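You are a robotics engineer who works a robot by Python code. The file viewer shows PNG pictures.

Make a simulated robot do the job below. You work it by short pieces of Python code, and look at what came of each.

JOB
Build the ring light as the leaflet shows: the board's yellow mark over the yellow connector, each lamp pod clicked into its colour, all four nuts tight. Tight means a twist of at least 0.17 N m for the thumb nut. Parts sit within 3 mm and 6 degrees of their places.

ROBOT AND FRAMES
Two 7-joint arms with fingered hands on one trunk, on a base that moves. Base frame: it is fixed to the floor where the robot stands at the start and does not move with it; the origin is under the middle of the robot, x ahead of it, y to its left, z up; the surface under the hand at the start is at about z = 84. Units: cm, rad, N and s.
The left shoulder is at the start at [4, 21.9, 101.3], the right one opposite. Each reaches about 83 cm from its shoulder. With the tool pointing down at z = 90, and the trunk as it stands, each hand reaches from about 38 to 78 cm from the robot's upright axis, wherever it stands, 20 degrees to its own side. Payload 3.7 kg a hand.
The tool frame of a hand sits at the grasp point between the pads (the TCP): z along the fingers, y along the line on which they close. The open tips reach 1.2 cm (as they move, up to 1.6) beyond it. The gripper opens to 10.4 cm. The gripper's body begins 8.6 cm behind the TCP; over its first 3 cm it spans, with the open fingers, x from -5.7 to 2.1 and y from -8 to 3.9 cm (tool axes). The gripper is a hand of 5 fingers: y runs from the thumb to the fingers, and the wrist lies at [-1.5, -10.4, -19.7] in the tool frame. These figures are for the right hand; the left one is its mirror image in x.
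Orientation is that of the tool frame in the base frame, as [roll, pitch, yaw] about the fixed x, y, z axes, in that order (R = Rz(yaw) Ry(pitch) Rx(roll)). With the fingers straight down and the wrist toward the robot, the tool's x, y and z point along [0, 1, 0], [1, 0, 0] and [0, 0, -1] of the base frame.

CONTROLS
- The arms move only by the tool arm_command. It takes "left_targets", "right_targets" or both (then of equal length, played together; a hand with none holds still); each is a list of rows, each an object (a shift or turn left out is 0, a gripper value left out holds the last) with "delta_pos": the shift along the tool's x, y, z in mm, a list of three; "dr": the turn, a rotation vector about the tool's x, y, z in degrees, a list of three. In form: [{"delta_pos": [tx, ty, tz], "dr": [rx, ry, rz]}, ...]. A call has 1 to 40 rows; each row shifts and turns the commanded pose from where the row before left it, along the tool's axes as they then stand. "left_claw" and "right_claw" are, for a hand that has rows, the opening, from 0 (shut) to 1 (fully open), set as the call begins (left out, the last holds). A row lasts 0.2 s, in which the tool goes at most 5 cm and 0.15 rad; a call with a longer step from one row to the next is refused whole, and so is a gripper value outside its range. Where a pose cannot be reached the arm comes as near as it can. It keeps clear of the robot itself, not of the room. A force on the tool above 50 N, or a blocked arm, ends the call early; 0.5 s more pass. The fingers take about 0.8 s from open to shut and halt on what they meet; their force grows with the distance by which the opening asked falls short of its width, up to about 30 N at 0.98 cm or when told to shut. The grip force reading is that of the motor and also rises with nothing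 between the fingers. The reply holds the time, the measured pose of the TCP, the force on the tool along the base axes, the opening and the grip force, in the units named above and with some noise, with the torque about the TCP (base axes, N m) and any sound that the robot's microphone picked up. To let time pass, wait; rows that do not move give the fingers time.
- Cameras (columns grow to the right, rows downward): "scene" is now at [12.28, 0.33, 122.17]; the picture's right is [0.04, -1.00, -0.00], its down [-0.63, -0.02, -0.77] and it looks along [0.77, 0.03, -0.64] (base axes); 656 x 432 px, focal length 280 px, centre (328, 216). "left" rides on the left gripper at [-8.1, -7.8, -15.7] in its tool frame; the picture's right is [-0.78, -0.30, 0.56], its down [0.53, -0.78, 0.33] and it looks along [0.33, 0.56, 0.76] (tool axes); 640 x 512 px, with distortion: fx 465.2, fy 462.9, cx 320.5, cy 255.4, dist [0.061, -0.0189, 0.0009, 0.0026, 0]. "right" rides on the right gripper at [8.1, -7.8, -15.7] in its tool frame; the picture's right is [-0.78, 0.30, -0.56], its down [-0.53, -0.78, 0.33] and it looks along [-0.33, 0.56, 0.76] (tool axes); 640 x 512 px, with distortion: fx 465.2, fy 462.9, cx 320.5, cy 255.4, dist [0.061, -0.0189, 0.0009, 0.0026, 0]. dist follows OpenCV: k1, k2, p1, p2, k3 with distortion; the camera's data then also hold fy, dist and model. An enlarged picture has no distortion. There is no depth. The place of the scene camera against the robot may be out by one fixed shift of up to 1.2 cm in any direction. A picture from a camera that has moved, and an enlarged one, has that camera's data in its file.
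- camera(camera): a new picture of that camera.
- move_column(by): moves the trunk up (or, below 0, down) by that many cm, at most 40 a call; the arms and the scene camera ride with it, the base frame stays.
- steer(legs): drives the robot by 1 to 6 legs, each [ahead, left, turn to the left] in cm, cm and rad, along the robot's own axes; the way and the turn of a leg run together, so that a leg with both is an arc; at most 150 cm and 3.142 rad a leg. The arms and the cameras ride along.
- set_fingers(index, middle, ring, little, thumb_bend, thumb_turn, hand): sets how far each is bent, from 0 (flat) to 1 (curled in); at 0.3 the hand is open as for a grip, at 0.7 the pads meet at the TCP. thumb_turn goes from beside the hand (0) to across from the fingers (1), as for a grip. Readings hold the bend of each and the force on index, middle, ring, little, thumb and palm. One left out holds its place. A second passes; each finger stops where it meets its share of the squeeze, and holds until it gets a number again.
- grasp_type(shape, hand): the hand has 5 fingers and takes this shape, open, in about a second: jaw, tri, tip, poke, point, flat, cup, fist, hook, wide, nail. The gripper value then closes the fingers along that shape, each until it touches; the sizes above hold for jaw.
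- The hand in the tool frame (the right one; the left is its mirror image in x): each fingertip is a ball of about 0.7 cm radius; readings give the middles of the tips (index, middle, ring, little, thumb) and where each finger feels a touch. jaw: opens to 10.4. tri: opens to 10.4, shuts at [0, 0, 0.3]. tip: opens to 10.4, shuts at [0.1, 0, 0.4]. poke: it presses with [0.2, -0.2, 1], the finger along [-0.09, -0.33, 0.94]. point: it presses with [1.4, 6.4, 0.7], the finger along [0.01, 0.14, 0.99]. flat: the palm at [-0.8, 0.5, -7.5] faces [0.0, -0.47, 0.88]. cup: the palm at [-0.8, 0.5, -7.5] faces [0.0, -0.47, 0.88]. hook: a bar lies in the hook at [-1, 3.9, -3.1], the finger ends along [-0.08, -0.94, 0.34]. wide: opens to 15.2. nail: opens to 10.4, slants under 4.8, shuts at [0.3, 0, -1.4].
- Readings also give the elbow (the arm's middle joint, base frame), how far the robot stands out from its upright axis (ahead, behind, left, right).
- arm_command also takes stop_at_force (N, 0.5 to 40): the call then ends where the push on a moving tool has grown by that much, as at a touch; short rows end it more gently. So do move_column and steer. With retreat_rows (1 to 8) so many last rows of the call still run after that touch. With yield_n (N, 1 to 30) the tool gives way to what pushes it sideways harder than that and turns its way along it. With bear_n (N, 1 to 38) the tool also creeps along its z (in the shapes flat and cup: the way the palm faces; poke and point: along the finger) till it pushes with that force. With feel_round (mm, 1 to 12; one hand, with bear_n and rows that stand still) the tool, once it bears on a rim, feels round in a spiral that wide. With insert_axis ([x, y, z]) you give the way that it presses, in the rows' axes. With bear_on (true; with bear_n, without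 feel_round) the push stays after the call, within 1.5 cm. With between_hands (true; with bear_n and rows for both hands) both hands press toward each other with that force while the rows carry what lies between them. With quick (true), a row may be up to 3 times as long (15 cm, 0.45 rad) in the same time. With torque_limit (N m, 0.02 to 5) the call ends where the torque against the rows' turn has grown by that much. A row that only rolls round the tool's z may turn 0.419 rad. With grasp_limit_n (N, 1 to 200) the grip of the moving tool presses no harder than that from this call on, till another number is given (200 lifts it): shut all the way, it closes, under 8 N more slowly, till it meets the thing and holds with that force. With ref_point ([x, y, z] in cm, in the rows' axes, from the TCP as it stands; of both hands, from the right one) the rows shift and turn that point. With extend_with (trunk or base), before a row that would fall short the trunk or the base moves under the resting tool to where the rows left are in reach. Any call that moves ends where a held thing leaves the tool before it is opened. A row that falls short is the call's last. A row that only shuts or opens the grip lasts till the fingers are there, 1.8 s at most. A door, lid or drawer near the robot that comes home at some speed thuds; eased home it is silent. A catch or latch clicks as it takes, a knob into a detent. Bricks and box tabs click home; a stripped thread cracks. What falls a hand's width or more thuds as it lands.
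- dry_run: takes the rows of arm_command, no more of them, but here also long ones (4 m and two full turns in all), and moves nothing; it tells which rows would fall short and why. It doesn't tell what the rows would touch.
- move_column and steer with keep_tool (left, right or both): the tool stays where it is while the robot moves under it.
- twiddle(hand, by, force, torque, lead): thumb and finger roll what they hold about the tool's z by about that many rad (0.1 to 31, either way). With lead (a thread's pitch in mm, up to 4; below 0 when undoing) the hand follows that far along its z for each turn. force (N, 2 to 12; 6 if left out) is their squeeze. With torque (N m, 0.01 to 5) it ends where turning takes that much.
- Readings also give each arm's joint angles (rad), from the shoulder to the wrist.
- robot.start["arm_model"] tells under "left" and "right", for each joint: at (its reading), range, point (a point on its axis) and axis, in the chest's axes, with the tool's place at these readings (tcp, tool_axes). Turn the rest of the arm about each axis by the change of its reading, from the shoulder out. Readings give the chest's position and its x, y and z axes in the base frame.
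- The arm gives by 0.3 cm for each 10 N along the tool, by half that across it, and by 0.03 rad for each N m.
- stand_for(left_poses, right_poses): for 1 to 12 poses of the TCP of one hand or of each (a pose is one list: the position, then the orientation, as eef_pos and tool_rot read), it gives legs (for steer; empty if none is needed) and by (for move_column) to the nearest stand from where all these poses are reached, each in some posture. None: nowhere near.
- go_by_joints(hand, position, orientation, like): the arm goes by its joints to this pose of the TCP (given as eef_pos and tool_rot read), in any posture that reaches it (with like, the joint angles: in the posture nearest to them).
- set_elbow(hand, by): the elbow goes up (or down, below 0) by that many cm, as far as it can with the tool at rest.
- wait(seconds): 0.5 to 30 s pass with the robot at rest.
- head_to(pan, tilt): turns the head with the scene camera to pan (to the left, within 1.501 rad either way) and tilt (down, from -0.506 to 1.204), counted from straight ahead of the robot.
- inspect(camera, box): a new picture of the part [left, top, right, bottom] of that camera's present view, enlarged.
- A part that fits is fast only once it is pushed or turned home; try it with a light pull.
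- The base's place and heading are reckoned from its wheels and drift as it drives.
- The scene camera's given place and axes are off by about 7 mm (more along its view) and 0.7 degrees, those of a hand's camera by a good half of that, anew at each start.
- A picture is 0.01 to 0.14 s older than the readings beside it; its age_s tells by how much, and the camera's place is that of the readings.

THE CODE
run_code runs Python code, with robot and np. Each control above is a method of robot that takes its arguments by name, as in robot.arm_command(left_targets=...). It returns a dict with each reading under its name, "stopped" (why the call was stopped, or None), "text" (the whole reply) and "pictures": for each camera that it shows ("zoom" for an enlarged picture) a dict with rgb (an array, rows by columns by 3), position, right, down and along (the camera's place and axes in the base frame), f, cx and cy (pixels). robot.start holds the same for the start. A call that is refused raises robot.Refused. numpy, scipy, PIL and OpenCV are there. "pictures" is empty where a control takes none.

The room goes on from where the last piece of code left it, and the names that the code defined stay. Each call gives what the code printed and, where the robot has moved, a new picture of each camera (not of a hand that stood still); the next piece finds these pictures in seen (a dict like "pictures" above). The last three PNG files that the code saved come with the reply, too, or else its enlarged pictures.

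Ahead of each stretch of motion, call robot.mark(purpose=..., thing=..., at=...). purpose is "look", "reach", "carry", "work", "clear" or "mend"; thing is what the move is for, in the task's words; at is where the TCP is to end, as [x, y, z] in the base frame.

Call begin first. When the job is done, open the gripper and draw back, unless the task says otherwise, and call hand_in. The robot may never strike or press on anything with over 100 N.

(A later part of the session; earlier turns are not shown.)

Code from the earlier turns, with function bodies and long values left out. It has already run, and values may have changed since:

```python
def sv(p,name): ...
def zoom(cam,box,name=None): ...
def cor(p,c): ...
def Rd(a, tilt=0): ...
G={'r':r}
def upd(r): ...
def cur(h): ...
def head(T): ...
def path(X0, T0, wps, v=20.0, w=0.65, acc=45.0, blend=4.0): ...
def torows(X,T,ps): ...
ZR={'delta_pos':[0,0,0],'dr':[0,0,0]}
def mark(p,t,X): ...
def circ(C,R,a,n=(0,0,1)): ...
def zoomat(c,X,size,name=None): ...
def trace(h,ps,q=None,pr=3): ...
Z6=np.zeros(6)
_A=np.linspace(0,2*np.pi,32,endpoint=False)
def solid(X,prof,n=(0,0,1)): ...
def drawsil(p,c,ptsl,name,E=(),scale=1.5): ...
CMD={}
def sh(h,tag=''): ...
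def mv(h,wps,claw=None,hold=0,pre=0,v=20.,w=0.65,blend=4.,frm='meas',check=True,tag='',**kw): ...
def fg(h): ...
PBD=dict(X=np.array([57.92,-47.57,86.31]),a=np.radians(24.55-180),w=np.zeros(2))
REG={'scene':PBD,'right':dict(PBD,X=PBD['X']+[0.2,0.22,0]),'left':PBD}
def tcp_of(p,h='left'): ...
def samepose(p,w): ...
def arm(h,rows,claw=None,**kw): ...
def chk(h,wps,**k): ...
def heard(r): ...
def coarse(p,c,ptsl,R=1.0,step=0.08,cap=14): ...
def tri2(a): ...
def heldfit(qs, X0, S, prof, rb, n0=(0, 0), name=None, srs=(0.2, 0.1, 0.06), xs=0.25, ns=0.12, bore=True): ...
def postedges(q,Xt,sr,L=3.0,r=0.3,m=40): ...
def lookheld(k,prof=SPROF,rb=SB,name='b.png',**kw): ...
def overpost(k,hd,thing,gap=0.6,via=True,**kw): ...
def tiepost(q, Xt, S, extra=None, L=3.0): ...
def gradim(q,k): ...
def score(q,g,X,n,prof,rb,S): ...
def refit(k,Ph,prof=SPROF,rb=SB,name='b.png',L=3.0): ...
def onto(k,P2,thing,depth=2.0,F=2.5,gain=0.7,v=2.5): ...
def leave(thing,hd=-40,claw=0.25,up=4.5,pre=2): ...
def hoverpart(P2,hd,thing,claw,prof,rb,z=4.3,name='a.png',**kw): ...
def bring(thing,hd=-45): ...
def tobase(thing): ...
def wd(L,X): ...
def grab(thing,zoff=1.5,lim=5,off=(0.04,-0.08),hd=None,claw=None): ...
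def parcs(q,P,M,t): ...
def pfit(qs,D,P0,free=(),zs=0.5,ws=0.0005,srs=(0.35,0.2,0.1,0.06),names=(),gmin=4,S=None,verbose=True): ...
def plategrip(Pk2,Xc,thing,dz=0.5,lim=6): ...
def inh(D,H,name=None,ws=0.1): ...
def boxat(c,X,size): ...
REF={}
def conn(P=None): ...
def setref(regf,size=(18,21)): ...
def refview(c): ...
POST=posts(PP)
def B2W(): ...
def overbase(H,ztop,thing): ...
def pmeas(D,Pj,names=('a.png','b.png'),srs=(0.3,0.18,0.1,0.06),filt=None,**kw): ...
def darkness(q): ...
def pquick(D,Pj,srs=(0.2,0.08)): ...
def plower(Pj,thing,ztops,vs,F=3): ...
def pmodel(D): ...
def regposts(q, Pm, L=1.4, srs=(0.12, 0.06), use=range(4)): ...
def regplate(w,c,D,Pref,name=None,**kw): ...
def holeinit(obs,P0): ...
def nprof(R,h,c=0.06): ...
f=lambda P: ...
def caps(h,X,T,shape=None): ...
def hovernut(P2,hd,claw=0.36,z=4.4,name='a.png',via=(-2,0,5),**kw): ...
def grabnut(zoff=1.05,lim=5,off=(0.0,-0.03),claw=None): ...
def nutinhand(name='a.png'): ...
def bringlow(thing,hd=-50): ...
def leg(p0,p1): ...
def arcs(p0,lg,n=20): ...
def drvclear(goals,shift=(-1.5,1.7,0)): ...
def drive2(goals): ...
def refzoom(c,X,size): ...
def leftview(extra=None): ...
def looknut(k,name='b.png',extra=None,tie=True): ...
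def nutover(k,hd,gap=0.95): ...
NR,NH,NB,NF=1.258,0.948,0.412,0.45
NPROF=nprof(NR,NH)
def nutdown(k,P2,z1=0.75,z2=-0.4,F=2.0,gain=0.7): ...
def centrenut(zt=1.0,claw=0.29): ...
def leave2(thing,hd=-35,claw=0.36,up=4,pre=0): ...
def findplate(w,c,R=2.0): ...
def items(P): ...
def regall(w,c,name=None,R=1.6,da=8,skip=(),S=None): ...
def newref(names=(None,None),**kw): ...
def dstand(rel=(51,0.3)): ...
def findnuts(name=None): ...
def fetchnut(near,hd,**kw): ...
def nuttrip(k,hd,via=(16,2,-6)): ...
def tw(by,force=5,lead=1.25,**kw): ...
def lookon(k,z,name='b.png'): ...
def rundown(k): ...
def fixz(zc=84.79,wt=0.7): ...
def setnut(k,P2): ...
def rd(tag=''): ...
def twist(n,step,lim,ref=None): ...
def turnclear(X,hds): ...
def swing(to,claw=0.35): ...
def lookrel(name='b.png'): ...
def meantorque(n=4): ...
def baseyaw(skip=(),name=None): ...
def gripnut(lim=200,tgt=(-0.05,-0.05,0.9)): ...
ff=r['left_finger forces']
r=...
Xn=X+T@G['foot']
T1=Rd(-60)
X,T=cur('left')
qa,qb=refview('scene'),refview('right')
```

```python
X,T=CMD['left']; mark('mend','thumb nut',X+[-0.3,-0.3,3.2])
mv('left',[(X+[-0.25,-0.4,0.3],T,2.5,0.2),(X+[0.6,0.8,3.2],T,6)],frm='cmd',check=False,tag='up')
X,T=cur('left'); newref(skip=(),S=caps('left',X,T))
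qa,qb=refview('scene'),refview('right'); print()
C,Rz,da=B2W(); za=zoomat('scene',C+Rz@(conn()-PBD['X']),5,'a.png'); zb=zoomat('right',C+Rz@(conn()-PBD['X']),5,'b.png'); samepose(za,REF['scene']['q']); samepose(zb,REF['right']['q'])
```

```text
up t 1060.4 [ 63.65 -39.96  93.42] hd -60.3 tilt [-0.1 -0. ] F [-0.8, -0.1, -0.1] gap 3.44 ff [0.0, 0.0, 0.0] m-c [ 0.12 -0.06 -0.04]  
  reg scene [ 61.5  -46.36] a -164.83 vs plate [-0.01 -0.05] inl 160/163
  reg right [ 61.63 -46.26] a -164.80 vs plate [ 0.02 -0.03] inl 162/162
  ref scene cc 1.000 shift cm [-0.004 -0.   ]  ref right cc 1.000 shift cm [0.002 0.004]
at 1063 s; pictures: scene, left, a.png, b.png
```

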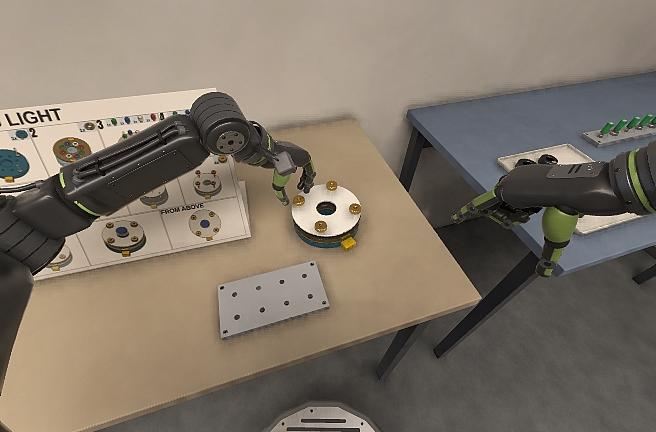

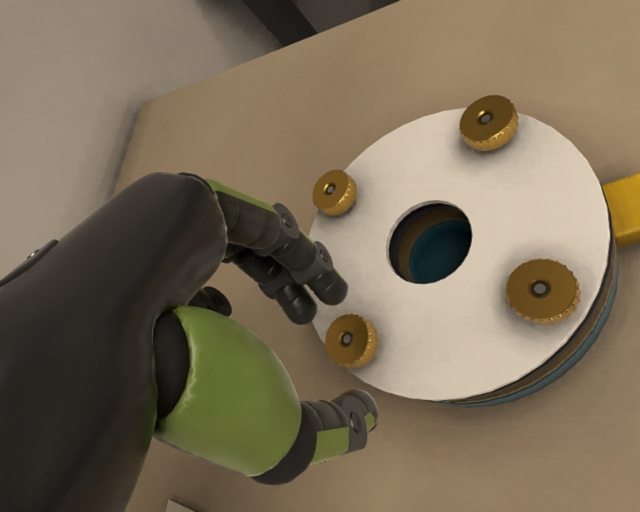

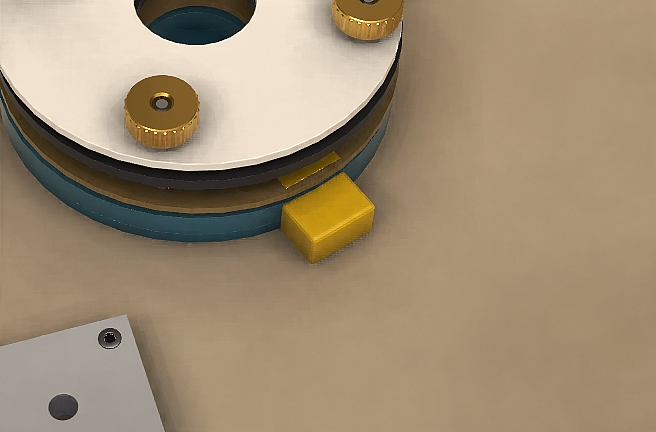

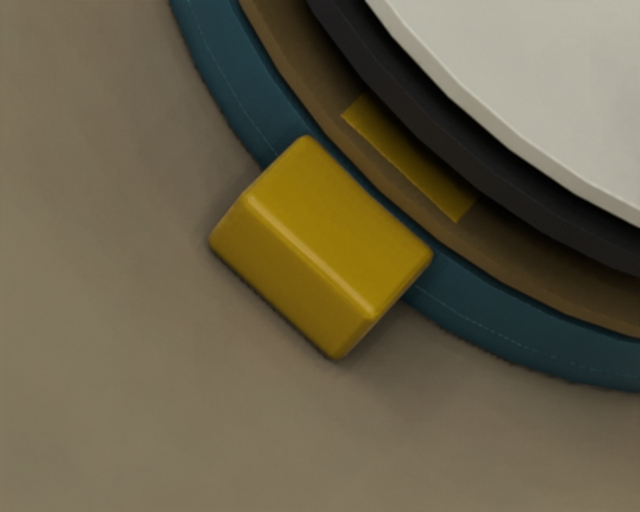

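```python
cs=[tri2([(za,a),(zb,b)]) for a,b in (((312,239),(247,198)),((373,207),(374,313)),((343,173),(430,255)),((283,206),(305,138)))]
for X,e in cs: v=X-PBD['X']; print(np.round(X,2),'R %.2f ang %.1f'%(np.hypot(*v[:2]),np.degrees(np.arctan2(v[1],v[0])-PBD['a'])),e)
C,Rz,da=B2W(); aw=np.degrees(PBD['a']+da); print(C,aw)
ZC=np.mean([X[2] for X,e in cs]); TIP=np.array([1.4,6.4,0.7])
def steadypose(R=8.55,pitch=17,dh=0):
    C,Rz,da=B2W(); a=PBD['a']+da; u=np.array([np.cos(a),np.sin(a),0]); P=np.r_[C[:2],ZC]+R*u; T=Rd(np.degrees(a)+180+dh,pitch); return P,T
P,T=steadypose(); print(P,T@[0.01,0.14,0.99]); Xr=P-T@TIP; print(Xr,cur('right')[0],head(cur('right')[1]))
X0,T0=cur('right'); wp=[(Xr+[-1,-1,9],T,15,3),(Xr+[0,0,0.2],T,6)]
print(robot.dry_run(right_targets=torows(X0,T0,path(X0,T0,wp)))['text']); trace('right',path(X0,T0,wp),pr=4)
```

```text
[ 49.06 -50.11  85.44] R 9.21 ang -8.6 [array([0.  , 0.03]), array([ 0.03, -0.01])]
[ 49.99 -52.49  85.6 ] R 9.33 ang 7.3 [array([-0.  , -0.01]), array([-0.01,  0.  ])]
[ 51.65 -51.79  85.52] R 7.56 ang 9.4 [array([-0.  ,  0.02]), array([ 0.02, -0.01])]
[ 50.59 -49.38  85.48] R 7.55 ang -10.7 [array([0.  , 0.02]), array([ 0.02, -0.01])]
[ 61.566 -46.31   86.31 ] -164.8159821243134
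[ 53.314 -48.549  85.513] [ 0.406  0.121 -0.906]
[ 47.577 -51.557  84.311] [ 35.44 -61.23 103.67] 25.04082154806875
every row is in reach
right fingertips at the last pose, as now bent (base frame): [[53.0, -50.0, 86.1], [46.1, -52.7, 89.0], [46.1, -54.5, 89.7], [46.0, -55.7, 90.3], [42.2, -53.0, 82.7]]
0 [ 36.  -60.8 103.2] [ 1.48  1.48 -1.1   2.4   1.74 -1.17  0.19] e 0.00 m 0.11 elb [  3. -82. 115.] wr [ 27. -67. 123.]
4 [ 43.1 -55.3  96.5] [ 1.14  1.23 -1.12  2.48  1.03 -0.99  0.66] e 0.00 m 0.04 elb [ 10. -82. 110.] wr [ 30. -61. 114.]
8 [ 46.8 -52.3  91. ] [ 0.86  1.03 -1.1   2.42  0.59 -0.99  0.81] e 0.00 m 0.10 elb [ 13. -80. 103.] wr [ 32. -58. 107.]
12 [ 47.4 -51.8  86.4] [ 0.67  0.97 -1.05  2.34  0.45 -0.94  0.76] e 0.00 m 0.17 elb [ 12. -78.  99.] wr [ 33. -57. 102.]
14 [ 47.6 -51.6  84.5] [ 0.59  0.94 -1.03  2.31  0.4  -0.92  0.73] e 0.00 m 0.21 elb [ 12. -78.  98.] wr [ 33. -57. 100.]
at 1065 s; pictures: scene
```

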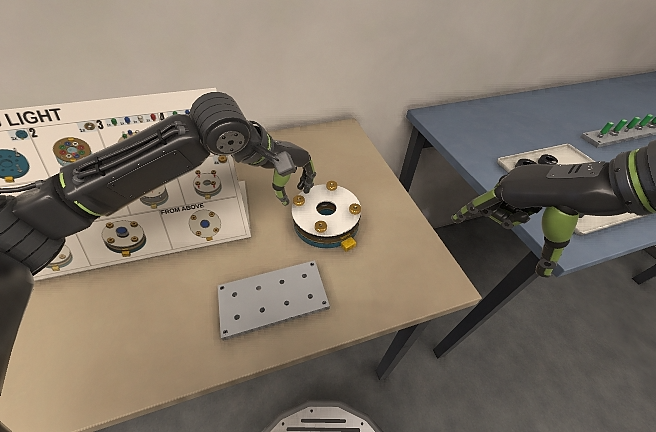

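```python
P,T=steadypose(R=8.5); Xr=P-T@TIP
mark('reach','base',Xr)
r=upd(robot.grasp_type(shape='point',hand='right')); ft=np.array(r['right_fingertips']); print(ft, np.round(Xr+ft@T.T,1))
assert (Xr+ft@T.T)[1:,2].min()>86.5
CMD['right']=cur('right')
mv('right',[(Xr+[-1,-0.5,12],T,15,4),(Xr+[-0.6,-0.15,1.3],T,8)],frm='cmd',tag='hover')
r=G['r']; X,Tm=cur('right'); print('tip',X+Tm@TIP,'ball',X+Tm@np.array(r['right_fingertips'][0]),'goal',P)
pS=zoomat('scene',P+[0,0,1],10,'a.png'); pR=zoomat('right',P+[0,0,1],8,'b.png'); pL=zoomat('left',P+[0,0,1],10,'c.png')
```

```text
[[ 1.42  6.65 -0.24]
 [-1.04 -0.76 -5.18]
 [-2.49 -0.92 -6.01]
 [-3.79 -1.04 -6.37]
 [ 1.77  3.38 -2.7 ]] [[ 53.3 -48.5  86.5]
 [ 45.7 -53.1  89. ]
 [ 45.7 -54.6  89.8]
 [ 45.9 -55.9  90.1]
 [ 49.5 -49.2  87.9]]
hover t 1069.5 [ 47.15 -51.66  85.76] hd 15.2 tilt [16.1  4.4] F [-0.1, 0.6, -1.1] gap 9.6 ff [0.0, 0.1, 0.1] m-c [0.09 0.02 0.1 ]  
tip [ 52.887 -48.652  86.962] ball [ 52.547 -48.714  87.579] goal [ 53.362 -48.536  85.513]
at 1070 s; pictures: scene, right, a.png, b.png, c.png
```

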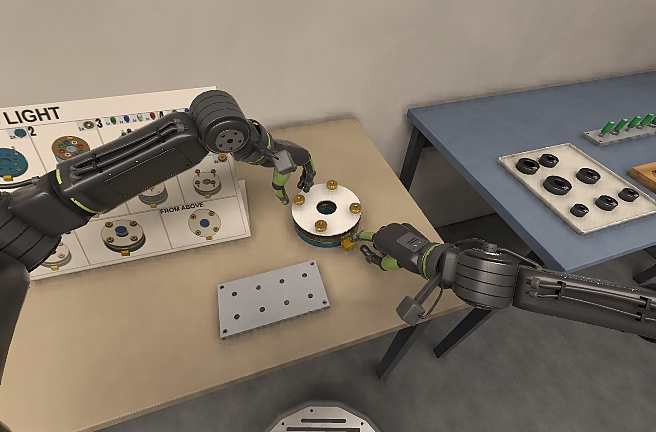

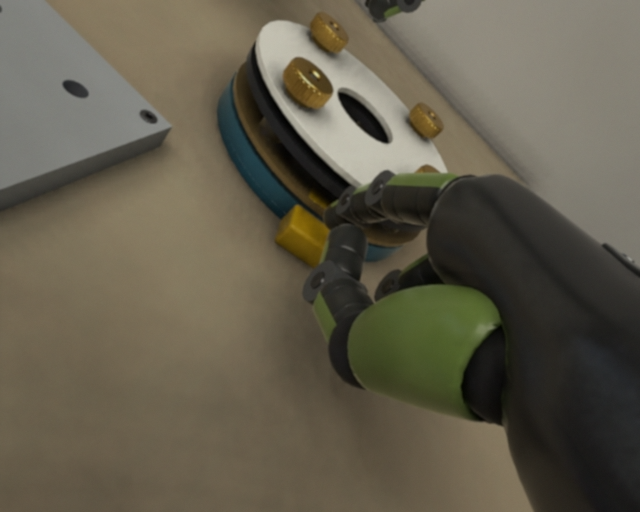

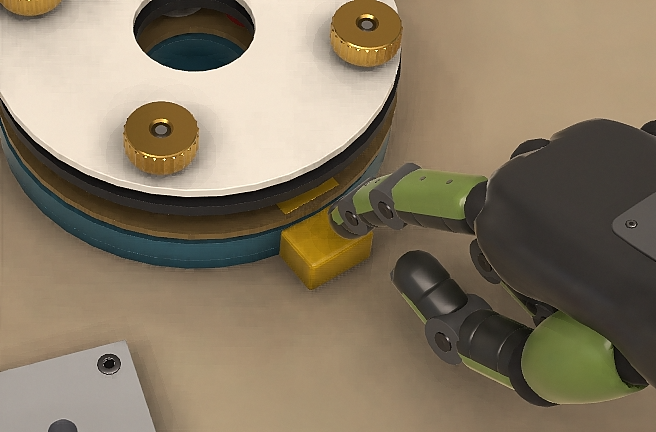

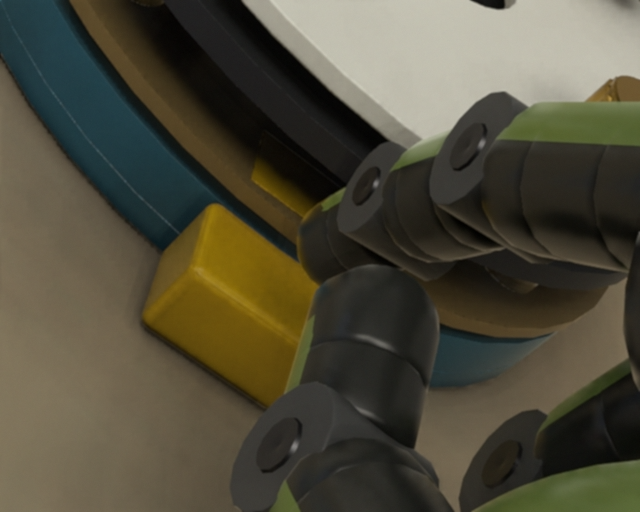

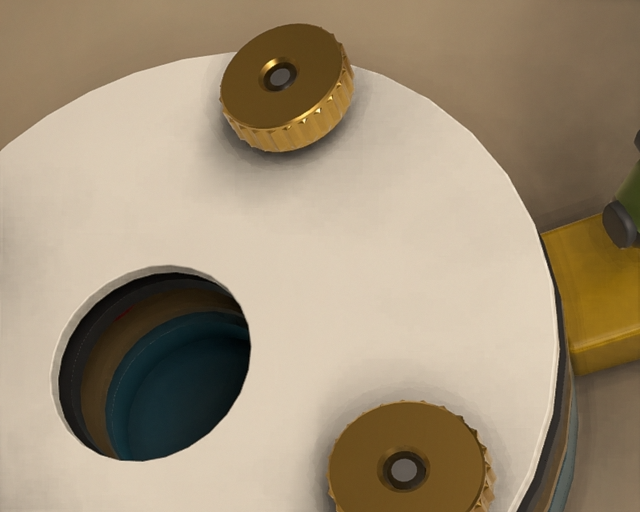

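```python
X,T=CMD['right']; dl=P-(cur('right')[0]+cur('right')[1]@TIP); mark('work','base',X+dl)
r=mv('right',[(X+dl+[0,0,0.6],T,3,0.2),(X+dl-[0,0,0.5],T,1.5)],frm='cmd',check=False,stop_at_force=4,tag='touch'); print(r['right_touch'])
r=upd(robot.arm_command(right_targets=[ZR]*6,bear_n=11,bear_on=True)); CMD['right']=cur('right'); sh('right','bear'); print(r['right_touch'],r['right_finger forces'])
pS=zoomat('scene',P+[0,0,1],10,'a.png'); pR=zoomat('right',P+[0,0,1],8,'b.png')
```

```text
touch t 1071.5 [ 47.59 -51.45  84.18] hd 15.3 tilt [16.6  4.7] F [-1.0, -0.4, 2.3] gap 9.6 ff [2.1, 0.0, 0.0] m-c [0. 0. 0.] stopped in row 6 (right hand): the force on the tool changed by as muc 
[[1.34, 6.09, 0.52], None, None, None, None]
bear t 1072.8 [ 47.56 -51.42  84.08] hd 15.3 tilt [17.4  4.8] F [-5.2, -2.8, 8.6] gap 0.01 ff [9.0, 0.1, 0.0] m-c [0. 0. 0.]  
[[1.29, 6.2, 0.41], None, None, None, None] [9.0, 0.1, 0.0, 0.0, 0.0, 0.0]
at 1073 s; pictures: scene, right, a.png, b.png
```

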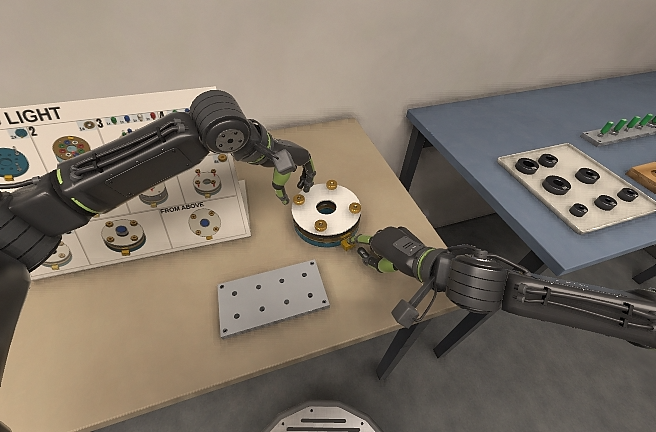

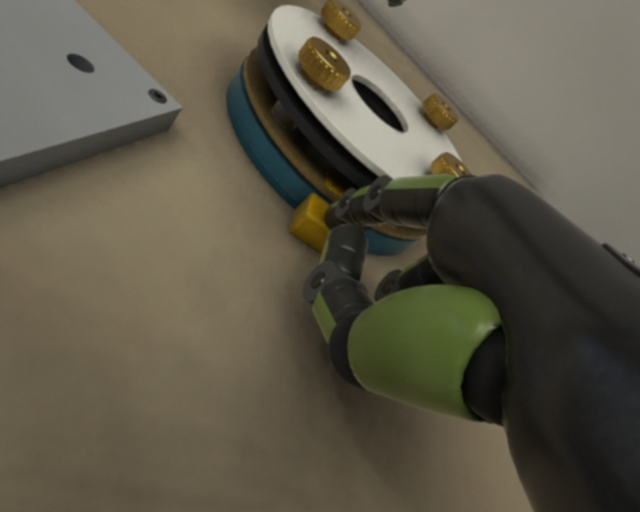

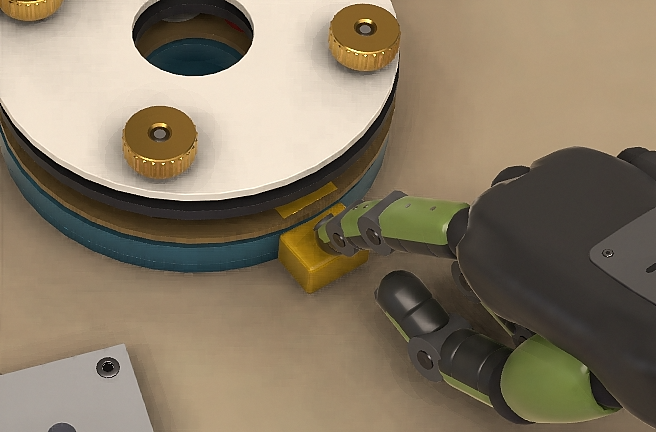

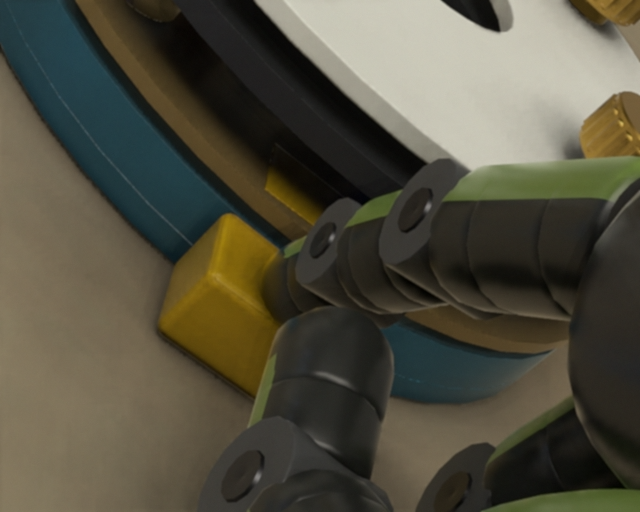

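```python
import inspect as _ins
p=robot.camera(camera='scene'); q=robot.camera(camera='left'); w=robot.camera(camera='right')
from PIL import Image
Image.fromarray(p['pictures']['scene']['rgb']).save('s.png')
Image.fromarray(q['pictures']['left']['rgb']).save('l.png')
Image.fromarray(w['pictures']['right']['rgb']).save('r.png')
print(p['text'][:1500])
```

```text
taken
at 1073 s; pictures: s.png, l.png, r.png
```

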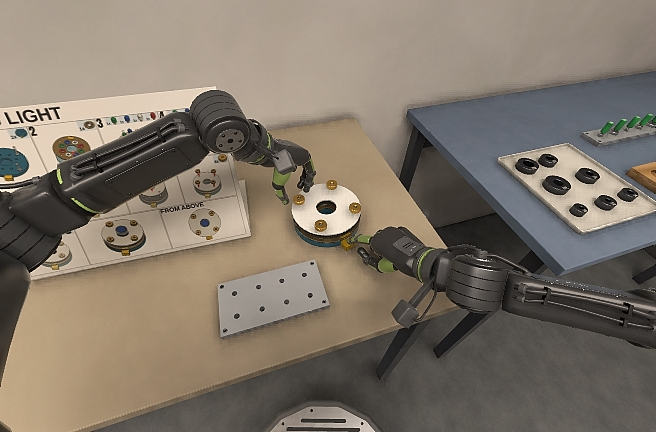

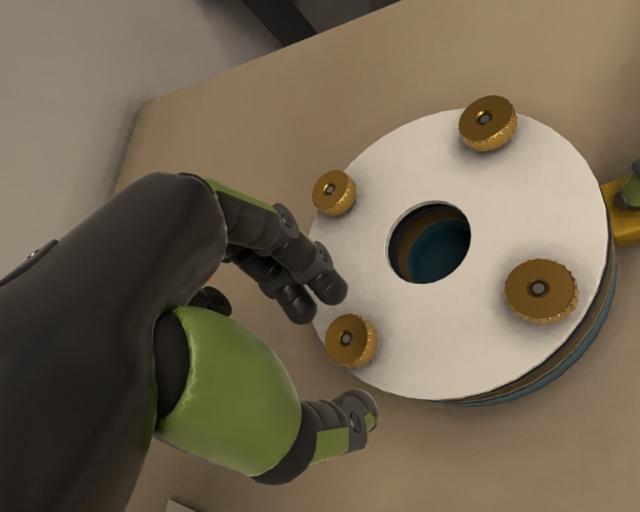

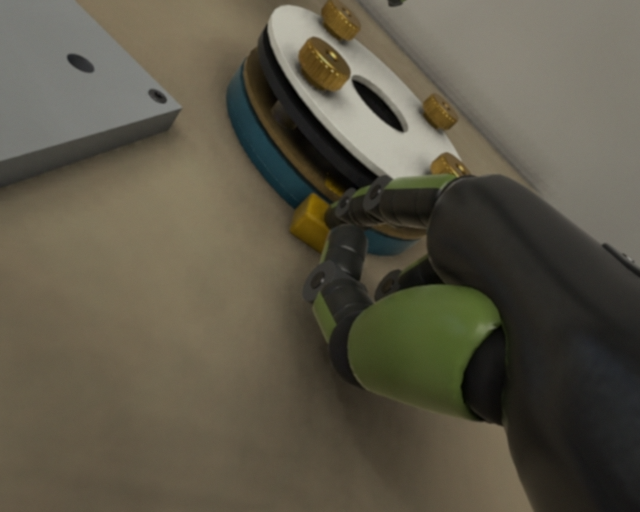

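```python
print(G['r']['text'][:2500])
C,Rz,da=B2W()
NW=[C+Rz@(POST[k]-PBD['X']) for k in range(4)]
print(np.round(C,2),np.degrees(da)); print(np.round(NW,2)); print(G['foot'],CMD['left'][0],head(CMD['left'][1]))
print(NPROF,NH,NB)
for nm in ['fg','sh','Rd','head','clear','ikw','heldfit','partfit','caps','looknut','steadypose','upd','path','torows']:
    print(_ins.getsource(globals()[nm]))
```

```text
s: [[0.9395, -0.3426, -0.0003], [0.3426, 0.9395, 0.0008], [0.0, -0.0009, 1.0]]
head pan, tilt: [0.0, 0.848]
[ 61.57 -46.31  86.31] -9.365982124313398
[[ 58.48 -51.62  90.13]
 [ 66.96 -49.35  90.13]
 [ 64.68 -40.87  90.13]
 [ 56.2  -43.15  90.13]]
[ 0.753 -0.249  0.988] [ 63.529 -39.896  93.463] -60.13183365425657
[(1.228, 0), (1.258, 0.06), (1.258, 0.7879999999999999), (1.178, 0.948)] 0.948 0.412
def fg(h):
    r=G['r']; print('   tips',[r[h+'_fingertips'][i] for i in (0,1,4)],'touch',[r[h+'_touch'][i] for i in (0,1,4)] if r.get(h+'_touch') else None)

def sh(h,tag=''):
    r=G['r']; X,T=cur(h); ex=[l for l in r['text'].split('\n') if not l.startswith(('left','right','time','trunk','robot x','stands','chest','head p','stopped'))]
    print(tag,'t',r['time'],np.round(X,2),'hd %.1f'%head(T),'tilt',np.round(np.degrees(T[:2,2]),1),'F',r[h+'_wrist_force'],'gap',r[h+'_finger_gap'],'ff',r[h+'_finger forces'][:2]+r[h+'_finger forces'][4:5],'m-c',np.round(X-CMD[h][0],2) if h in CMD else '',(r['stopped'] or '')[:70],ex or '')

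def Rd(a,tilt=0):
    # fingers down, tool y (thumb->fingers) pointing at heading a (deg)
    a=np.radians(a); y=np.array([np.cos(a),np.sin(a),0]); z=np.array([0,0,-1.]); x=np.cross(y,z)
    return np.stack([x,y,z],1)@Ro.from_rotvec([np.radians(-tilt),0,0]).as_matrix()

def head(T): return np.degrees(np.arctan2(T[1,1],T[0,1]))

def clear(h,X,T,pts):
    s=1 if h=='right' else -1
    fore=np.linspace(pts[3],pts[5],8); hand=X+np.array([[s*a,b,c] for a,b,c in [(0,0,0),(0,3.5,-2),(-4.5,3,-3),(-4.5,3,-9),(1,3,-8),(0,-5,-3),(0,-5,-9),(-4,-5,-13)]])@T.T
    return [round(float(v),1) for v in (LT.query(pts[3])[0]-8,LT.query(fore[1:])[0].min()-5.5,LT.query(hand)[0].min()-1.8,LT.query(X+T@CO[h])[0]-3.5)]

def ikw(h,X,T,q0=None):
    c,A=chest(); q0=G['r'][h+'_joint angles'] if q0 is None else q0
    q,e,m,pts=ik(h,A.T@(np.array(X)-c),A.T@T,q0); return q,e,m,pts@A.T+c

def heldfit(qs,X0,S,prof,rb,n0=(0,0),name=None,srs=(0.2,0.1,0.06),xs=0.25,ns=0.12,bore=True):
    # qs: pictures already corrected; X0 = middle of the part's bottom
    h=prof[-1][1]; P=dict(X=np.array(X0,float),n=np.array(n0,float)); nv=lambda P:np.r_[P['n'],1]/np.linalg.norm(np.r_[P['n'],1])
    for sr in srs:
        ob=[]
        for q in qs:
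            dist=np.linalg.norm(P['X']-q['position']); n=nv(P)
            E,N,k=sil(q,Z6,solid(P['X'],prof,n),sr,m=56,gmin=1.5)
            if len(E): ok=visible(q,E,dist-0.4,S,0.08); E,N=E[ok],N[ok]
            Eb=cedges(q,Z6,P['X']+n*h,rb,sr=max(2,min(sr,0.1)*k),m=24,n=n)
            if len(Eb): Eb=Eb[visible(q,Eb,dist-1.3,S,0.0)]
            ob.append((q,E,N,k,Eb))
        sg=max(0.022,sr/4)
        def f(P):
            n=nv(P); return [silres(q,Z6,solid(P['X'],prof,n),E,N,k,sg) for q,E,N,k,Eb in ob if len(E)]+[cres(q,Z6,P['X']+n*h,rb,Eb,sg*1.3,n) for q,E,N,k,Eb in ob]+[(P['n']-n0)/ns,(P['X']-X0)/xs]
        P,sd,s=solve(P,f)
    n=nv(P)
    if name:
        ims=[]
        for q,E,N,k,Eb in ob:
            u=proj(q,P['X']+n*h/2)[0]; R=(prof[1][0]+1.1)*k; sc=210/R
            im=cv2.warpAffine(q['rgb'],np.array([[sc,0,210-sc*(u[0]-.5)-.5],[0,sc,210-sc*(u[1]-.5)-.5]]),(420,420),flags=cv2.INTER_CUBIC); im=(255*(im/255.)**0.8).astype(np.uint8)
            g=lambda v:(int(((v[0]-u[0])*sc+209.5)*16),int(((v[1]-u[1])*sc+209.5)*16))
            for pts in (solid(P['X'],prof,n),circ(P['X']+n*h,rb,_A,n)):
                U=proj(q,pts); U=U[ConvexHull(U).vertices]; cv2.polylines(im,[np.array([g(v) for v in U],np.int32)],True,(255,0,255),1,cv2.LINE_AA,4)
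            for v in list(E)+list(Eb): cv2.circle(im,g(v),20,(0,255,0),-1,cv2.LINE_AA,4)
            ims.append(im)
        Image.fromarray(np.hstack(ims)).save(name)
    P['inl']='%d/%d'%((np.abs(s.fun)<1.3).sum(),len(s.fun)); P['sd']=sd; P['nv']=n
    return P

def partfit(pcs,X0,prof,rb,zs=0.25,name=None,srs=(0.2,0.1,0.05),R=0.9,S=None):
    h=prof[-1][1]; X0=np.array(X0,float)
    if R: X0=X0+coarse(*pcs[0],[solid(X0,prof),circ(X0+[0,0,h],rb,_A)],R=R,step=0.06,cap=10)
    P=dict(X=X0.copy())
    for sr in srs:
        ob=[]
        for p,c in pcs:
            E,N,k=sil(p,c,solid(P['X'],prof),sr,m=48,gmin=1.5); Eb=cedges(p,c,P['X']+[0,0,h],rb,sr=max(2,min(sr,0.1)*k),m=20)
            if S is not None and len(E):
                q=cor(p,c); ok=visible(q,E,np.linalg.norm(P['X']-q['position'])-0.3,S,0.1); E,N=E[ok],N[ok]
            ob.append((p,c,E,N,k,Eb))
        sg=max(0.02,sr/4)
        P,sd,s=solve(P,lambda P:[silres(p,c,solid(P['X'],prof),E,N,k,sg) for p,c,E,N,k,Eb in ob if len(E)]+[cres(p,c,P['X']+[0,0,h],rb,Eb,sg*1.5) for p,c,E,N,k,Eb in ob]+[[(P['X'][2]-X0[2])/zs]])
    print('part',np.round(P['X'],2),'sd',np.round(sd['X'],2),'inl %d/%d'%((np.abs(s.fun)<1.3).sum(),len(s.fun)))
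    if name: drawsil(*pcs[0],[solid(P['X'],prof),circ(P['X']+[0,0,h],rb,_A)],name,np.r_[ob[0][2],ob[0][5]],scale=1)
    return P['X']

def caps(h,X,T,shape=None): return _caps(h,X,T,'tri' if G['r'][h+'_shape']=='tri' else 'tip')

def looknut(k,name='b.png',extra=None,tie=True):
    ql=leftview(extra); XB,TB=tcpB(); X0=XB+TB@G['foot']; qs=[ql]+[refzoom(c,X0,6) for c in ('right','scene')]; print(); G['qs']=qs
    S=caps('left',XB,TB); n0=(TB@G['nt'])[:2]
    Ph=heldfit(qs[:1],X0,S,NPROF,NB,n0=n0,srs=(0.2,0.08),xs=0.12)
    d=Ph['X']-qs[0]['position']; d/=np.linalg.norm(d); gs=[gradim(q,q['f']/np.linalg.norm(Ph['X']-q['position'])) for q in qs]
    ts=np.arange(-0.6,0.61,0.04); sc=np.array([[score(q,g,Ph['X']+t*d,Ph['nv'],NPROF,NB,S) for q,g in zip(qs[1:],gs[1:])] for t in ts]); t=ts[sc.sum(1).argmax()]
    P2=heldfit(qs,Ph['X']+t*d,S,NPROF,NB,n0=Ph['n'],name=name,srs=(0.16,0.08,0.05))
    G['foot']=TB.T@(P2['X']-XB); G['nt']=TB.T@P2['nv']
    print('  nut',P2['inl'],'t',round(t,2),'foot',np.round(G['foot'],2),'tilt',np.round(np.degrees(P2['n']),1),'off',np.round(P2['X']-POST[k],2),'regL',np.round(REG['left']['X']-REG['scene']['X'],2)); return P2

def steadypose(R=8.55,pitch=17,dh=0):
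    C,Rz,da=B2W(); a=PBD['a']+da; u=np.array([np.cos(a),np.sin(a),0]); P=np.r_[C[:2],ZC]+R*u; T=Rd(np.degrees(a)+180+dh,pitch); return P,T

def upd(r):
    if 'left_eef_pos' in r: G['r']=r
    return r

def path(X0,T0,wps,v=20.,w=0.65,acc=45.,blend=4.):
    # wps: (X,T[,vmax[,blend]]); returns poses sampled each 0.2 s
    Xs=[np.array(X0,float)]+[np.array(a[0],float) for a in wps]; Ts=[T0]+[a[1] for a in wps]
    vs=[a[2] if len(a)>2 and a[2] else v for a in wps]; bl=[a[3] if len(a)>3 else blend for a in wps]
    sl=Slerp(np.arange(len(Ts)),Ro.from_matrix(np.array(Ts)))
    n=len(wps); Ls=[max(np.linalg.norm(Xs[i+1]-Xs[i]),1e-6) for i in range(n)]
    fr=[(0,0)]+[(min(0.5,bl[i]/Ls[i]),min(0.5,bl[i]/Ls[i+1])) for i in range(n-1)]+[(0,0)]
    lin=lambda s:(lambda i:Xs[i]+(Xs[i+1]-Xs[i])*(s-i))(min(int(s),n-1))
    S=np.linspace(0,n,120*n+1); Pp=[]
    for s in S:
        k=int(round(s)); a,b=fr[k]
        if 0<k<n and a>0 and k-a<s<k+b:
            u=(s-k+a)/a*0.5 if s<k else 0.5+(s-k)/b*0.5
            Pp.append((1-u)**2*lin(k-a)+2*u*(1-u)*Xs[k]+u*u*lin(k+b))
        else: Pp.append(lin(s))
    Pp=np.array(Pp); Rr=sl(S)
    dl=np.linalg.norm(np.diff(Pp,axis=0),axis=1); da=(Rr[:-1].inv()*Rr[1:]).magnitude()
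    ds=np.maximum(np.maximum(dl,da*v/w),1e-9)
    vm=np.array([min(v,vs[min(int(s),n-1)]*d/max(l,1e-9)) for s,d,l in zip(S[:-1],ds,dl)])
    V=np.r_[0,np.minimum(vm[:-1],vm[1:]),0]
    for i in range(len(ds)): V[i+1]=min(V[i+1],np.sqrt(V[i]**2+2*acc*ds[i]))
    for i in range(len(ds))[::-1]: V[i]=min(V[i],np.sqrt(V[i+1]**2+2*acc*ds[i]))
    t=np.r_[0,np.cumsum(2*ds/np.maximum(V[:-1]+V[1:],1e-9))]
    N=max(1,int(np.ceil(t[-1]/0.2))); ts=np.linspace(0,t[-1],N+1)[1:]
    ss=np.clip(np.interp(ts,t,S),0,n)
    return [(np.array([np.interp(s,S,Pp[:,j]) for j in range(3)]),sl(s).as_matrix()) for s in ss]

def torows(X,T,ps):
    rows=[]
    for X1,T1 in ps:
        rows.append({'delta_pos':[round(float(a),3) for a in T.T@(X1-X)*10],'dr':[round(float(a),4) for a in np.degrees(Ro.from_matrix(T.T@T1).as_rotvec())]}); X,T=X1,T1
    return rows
at 1073 s; pictures: none, as the robot has not moved
```

```python
def allnuts(ks=range(4),name='b.png',guess=None,R=0.8):
    w=zoom('left',[280,60,640,400]); Xc,Tc=tcp_of(w); q=cor(w,'left'); out={}; S=caps('left',Xc,Tc); dr=[]
    for k in ks:
        X0=np.r_[(NW[k] if guess is None else guess[k])[:2],89.28]
        X0=X0+coarse(q,Z6,[solid(X0,NPROF),circ(X0+[0,0,NH],NB,_A)],R=R,step=0.06,cap=10)
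        P=heldfit([q],X0,S,NPROF,NB,srs=(0.15,0.07),xs=0.12,ns=0.02); out[k]=P['X']; dr+= [solid(P['X'],NPROF),circ(P['X']+[0,0,NH],NB,_A)]
        print(k,np.round(P['X'],2),P['inl'],'vs NW',np.round(P['X']-NW[k],2)[:2],'foot',np.round(Tc.T@(P['X']-Xc),2))
    drawsil(q,Z6,dr,name)
    return out,Xc,Tc
NL,Xc,Tc=allnuts()
print(Xc,cur('left')[0])
for k in range(4):
    print(k,turnclear(np.r_[NW[k][:2],90.2],[-10,-20,-40,-60,-80,-100,-120,-140]))
```

```text
0 [ 58.33 -51.43  89.41] 78/80 vs NW [-0.16  0.2 ] foot [-10.09   7.63   4.1 ]
1 [ 66.72 -49.14  89.38] 81/83 vs NW [-0.24  0.21] foot [-1.66  9.79  4.11]
2 [ 64.52 -40.75  89.33] 78/80 vs NW [-0.16  0.12] foot [0.57 1.41 4.16]
3 [ 56.11 -43.06  89.21] 72/79 vs NW [-0.1   0.09] foot [-7.89 -0.74  4.3 ]
[ 63.337 -39.807  93.501] [ 63.43 -39.82  93.28]
0 [(-10, 0.44, [13.6, 16.4, 13.9, 30.0]), (-20, 0.54, [13.4, 16.2, 14.5, 29.3]), (-40, 0.64, [12.0, 14.7, 16.0, 27.4]), (-60, 0.7, [11.1, 13.5, 15.3, 24.8]), (-80, 0.71, [10.7, 11.2, 14.5, 21.7]), (-100, 0.66, [10.5, 9.0, 13.8, 18.4]), (-120, 0.56, [10.9, 7.5, 13.8, 14.9]), (-140, 0.43, [12.5, 7.6, 14.6, 11.7])]
1 [(-10, 0.53, [12.0, 12.7, 10.8, 23.8]), (-20, 0.62, [11.9, 12.2, 11.5, 22.9]), (-40, 0.7, [11.2, 10.3, 10.2, 20.5]), (-60, 0.73, [10.8, 7.7, 9.3, 17.6]), (-80, 0.7, [10.5, 5.0, 9.3, 14.4]), (-100, 0.61, [10.8, 2.7, 10.0, 10.9]), (-120, 0.45, [12.4, 2.0, 10.5, 7.4]), (-140, 0.13, [16.1, 3.6, 11.5, 4.4])]
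2 [(-10, 0.48, [11.9, 13.7, 2.7, 18.5]), (-20, 0.61, [12.2, 13.2, 3.3, 18.1]), (-40, 0.74, [12.0, 11.2, 4.8, 16.9]), (-60, 0.81, [11.8, 8.6, 3.9, 15.2]), (-80, 0.94, [11.3, 5.6, 2.5, 13.2]), (-100, 0.79, [10.7, 2.5, 1.8, 10.8]), (-120, 0.6, [10.5, -0.3, 2.1, 7.9]), (-140, 0.4, [11.2, -1.7, 3.4, 4.6])]
3 [(-10, 0.4, [13.4, 16.6, 7.2, 25.6]), (-20, 0.52, [13.3, 16.4, 7.4, 25.4]), (-40, 0.53, [12.3, 15.3, 8.5, 24.4]), (-60, 0.57, [11.8, 14.5, 10.1, 22.8]), (-80, 0.67, [11.5, 12.7, 9.7, 20.6]), (-100, 0.81, [10.9, 9.6, 8.4, 18.0]), (-120, 0.73, [10.4, 7.0, 7.7, 15.0]), (-140, 0.55, [10.5, 5.8, 7.7, 11.7])]
at 1073 s; pictures: b.png
```

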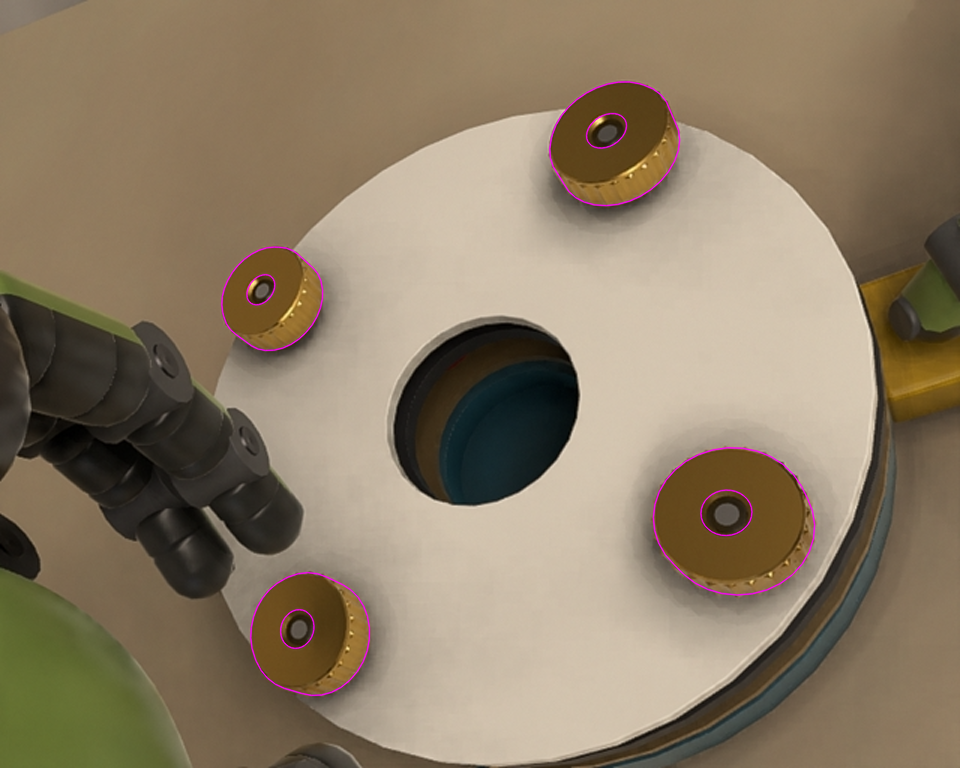

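```python
TG=np.array([-0.15,-0.05,0.92])
def tonut(k,hd,foot,up=0,v=8.,claw=0.35):
    X,T=CMD['left']; N=X+T@np.array(foot); T1=Rd(hd); X1=N-T1@TG
    mark('reach','thumb nut',X1)
    wps=([(X+[0,0,up],T,8,1.2)] if up else [])+[(X1+[0,0,2.3],T1,14,1.2),(X1,T1,4)]
    print(chk('left',wps))
    r=mv('left',wps,claw=claw,frm='cmd',tag='to nut %d'%k,hold=1); G['foot']=TG.copy(); return r
tonut(2,-55,Tc.T@(NL[2]-Xc))
lookrel(); print(G['r']['right_wrist_force'])
```

```text
[11.5  9.4  4.3 15.7]
to nut 2 t 1074.3 [ 64.86 -40.74  90.2 ] hd -55.2 tilt [-0.1  0.1] F [0.5, 0.0, -0.2] gap 3.46 ff [0.0, 0.1, 0.0] m-c [-0.01  0.03 -0.01]  
  foot [-0.15 -0.1   0.86] 75/81
[-4.3, -1.6, 9.5]
at 1074 s; pictures: scene, right, left, b.png
```

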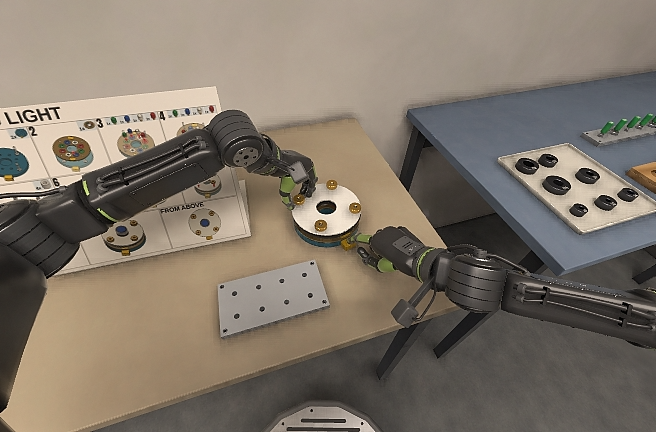

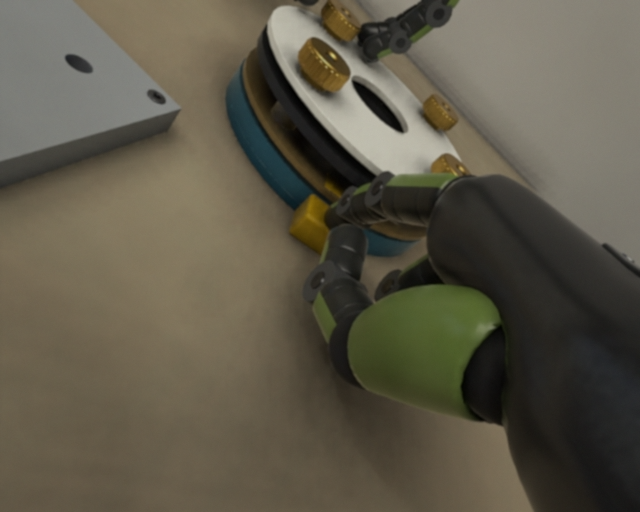

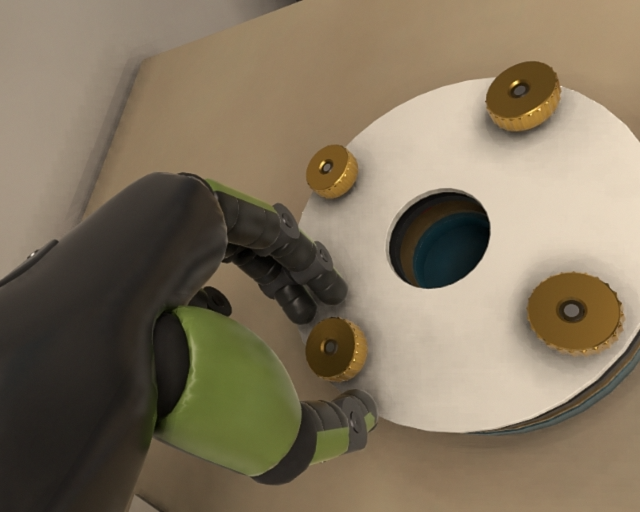

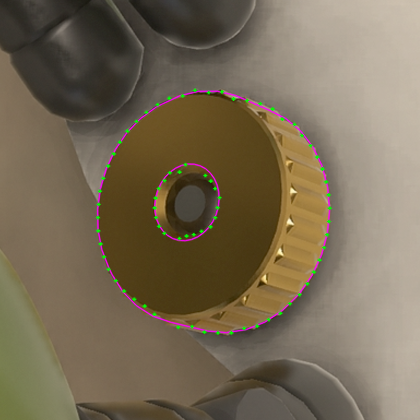

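```python
def opn(claw=0.35):
    r=arm('left',[ZR]*2,claw=claw); CMD['left']=cur('left'); sh('left','open'); return r
r=gripnut(lim=200,tgt=tuple(G['foot']))
r=twist(12,0.06,0.25); print(r['right_wrist_force'],r['right_ft_torque'],heard(r))
opn()
lookrel(); P=baseyaw(skip=(2,))
```

```text
grip t 1076.0 [ 64.84 -40.73  90.19] hd -55.1 tilt [-0.   0.2] F [1.8, 2.5, 0.3] gap 1.31 ff [16.9, 17.5, 28.3] m-c [-0.03  0.04 -0.02]  
   tips [[-1.14, 1.51, 0.47], [1.12, 1.13, 0.21], [0.01, -1.44, 0.28]] touch [[-0.84, 1.15, 0.36], [0.74, 0.92, 0.31], [-0.08, -1.05, 0.29]]
    torque [-0.04, -0.01, 0.04] F [1.8, 2.5, 0.3] grip 30.0 hd -55.1
twist t 1078.9 [ 64.96 -40.78  90.1 ] hd -96.1 tilt [-0. -0.] F [1.8, 4.4, -0.3] gap 1.13 ff [24.2, 28.5, 30.1] m-c [0. 0. 0.]  
  turned 41.0 None
   tips [[-0.86, 1.57, 0.4], [1.14, 1.19, 0.36], [-0.23, -1.4, 0.28]] touch [[-0.71, 1.3, 0.37], [0.82, 1.07, 0.28], [-0.21, -1.02, 0.27]]
    torque [0.01, 0.05, 0.09] F [1.8, 4.4, -0.3] grip 30.1 hd -96.1
[-5.5, -2.3, 9.0] [0.3, -0.59, 0.04] []
open t 1081.2 [ 64.91 -40.81  90.16] hd -95.9 tilt [-0.3  0.1] F [-0.6, 0.5, -0.2] gap 3.8 ff [0.0, 0.0, 0.1] m-c [0. 0. 0.]  
  foot [-0.2   0.01  0.87] 76/82
  reg scene [ 61.51 -46.36] a -164.86 vs plate [-0.   -0.05] inl 115/119
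at 1081 s; pictures: scene, right, left, b.png
```

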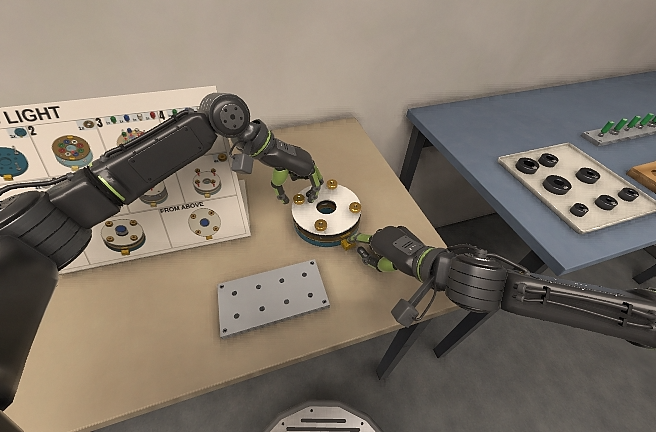

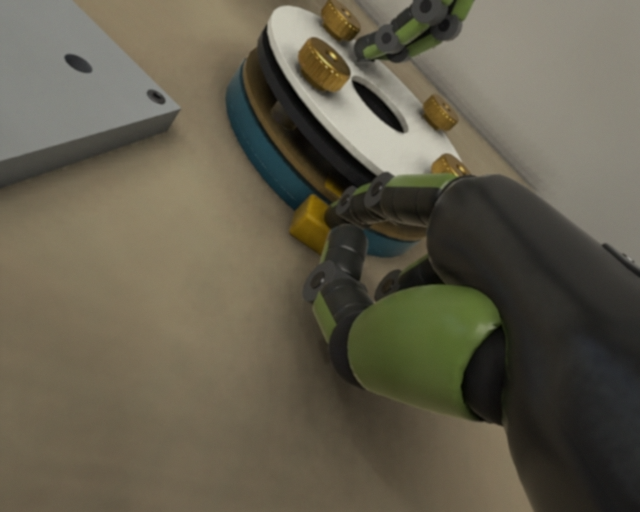

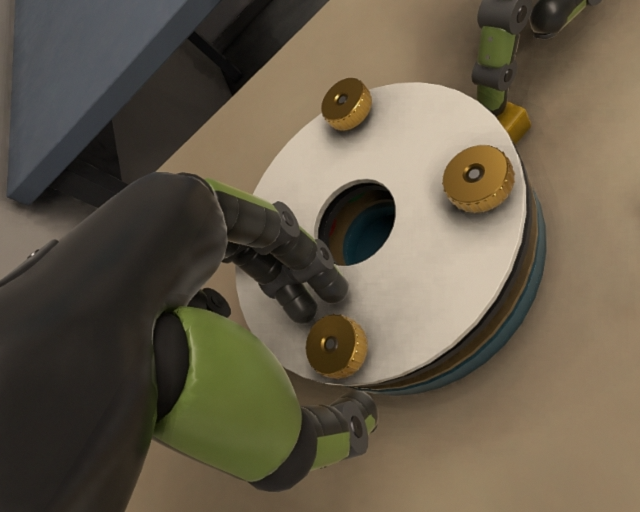

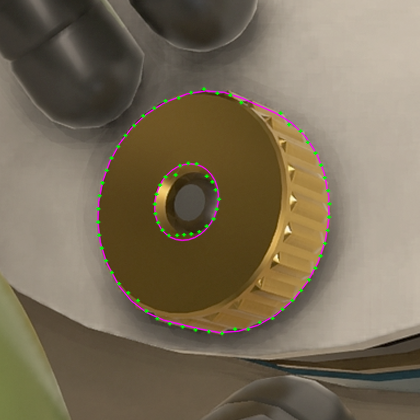

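```python
import linecache
fn=gripnut.__code__.co_filename
ks=[k for k in linecache.cache if k[:4]==fn[:4]]
def stroke(back,to,step=0.065,lim=0.25,glim=200,tgt=None,look=True):
    if back is not None:
        X,T=CMD['left']; N=X+T@G['foot']; T1=Rd(back); X1=N-T1@TG; mark('work','thumb nut',X1)
        mv('left',[(X1,T1,4)],w=1.0 if False else 0.72,frm='cmd',tag='back',hold=0); G['foot']=TG.copy()
        if look: lookrel('a.png')
    r=gripnut(lim=glim,tgt=tuple(G['foot']) if np.linalg.norm(G['foot']-TG)<0.16 else tuple(TG)); ff=r['left_finger forces']; t0=r['left_ft_torque'][2]
    if min(ff[0],ff[1],ff[4])<3: print('bad grip'); return r
    n=min(40,int(np.radians(head(cur('left')[1])-to)/step))
    r=twist(n,step,lim); print('  right',r['right_wrist_force'],r['right_ft_torque'],heard(r))
    opn(); lookrel(); return r
r=stroke(-15,-115); P=baseyaw(skip=(2,))
```

```text
back t 1084.5 [ 64.8  -40.66  90.26] hd -15.4 tilt [ 0.4 -0.3] F [-0.1, 0.1, 0.1] gap 3.8 ff [0.0, 0.0, 0.0] m-c [0.01 0.   0.03]  
  foot [-0.34  0.09  0.94] 76/82
centre t 1085.1 [ 64.66 -41.03  90.08] hd -15.5 tilt [ 0.2 -0.2] F [0.1, -0.3, -1.2] gap 3.8 ff [0.0, 0.0, 0.0] m-c [-0.15 -0.1  -0.09]  
grip t 1086.8 [ 64.66 -41.02  90.06] hd -15.5 tilt [ 0.4 -0.2] F [-0.6, -1.3, 0.5] gap 1.42 ff [8.5, 11.3, 18.6] m-c [-0.1  -0.06 -0.08]  
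   tips [[-0.9, 1.37, 0.34], [0.96, 1.41, 0.42], [-0.11, -1.6, 0.24]] touch [[-0.65, 1.11, 0.37], [0.74, 1.22, 0.4], [-0.01, -1.04, 0.3]]
    torque [-0.02, 0.0, -0.02] F [-0.6, -1.3, 0.5] grip 20.7 hd -15.5
twist t 1094.2 [ 65.06 -41.07  90.13] hd -85.6 tilt [ 0.5 -0.3] F [3.1, 1.6, -0.2] gap 1.28 ff [17.4, 31.6, 32.0] m-c [0. 0. 0.] stopped in row 20 (left hand): the torque grew by the amount asked; th 
  turned 70.1 stopped in row 20 (left hand): the torque grew by the amount asked; the commanded pose is now the measured one
   tips [[-1.03, 1.39, 0.34], [0.76, 1.29, 0.42], [-0.18, -1.6, 0.24]] touch [[-0.68, 1.16, 0.31], [0.58, 1.08, 0.39], [-0.15, -1.19, 0.3]]
    torque [-0.07, -0.06, 0.29] F [3.1, 1.6, -0.2] grip 30.0 hd -85.6
  right [-2.0, -1.4, 10.8] [0.35, -0.61, 0.01] []
open t 1095.7 [ 64.84 -41.12  90.32] hd -86.0 tilt [ 0.4 -0.1] F [0.0, -0.4, -0.9] gap 3.81 ff [0.1, 0.1, 0.0] m-c [0. 0. 0.]  
  foot [-0.04 -0.11  0.94] 77/83
  reg scene [ 61.56 -46.44] a -165.61 vs plate [-0.01 -0.05] inl 119/121
at 1096 s; pictures: scene, left, a.png, b.png
```

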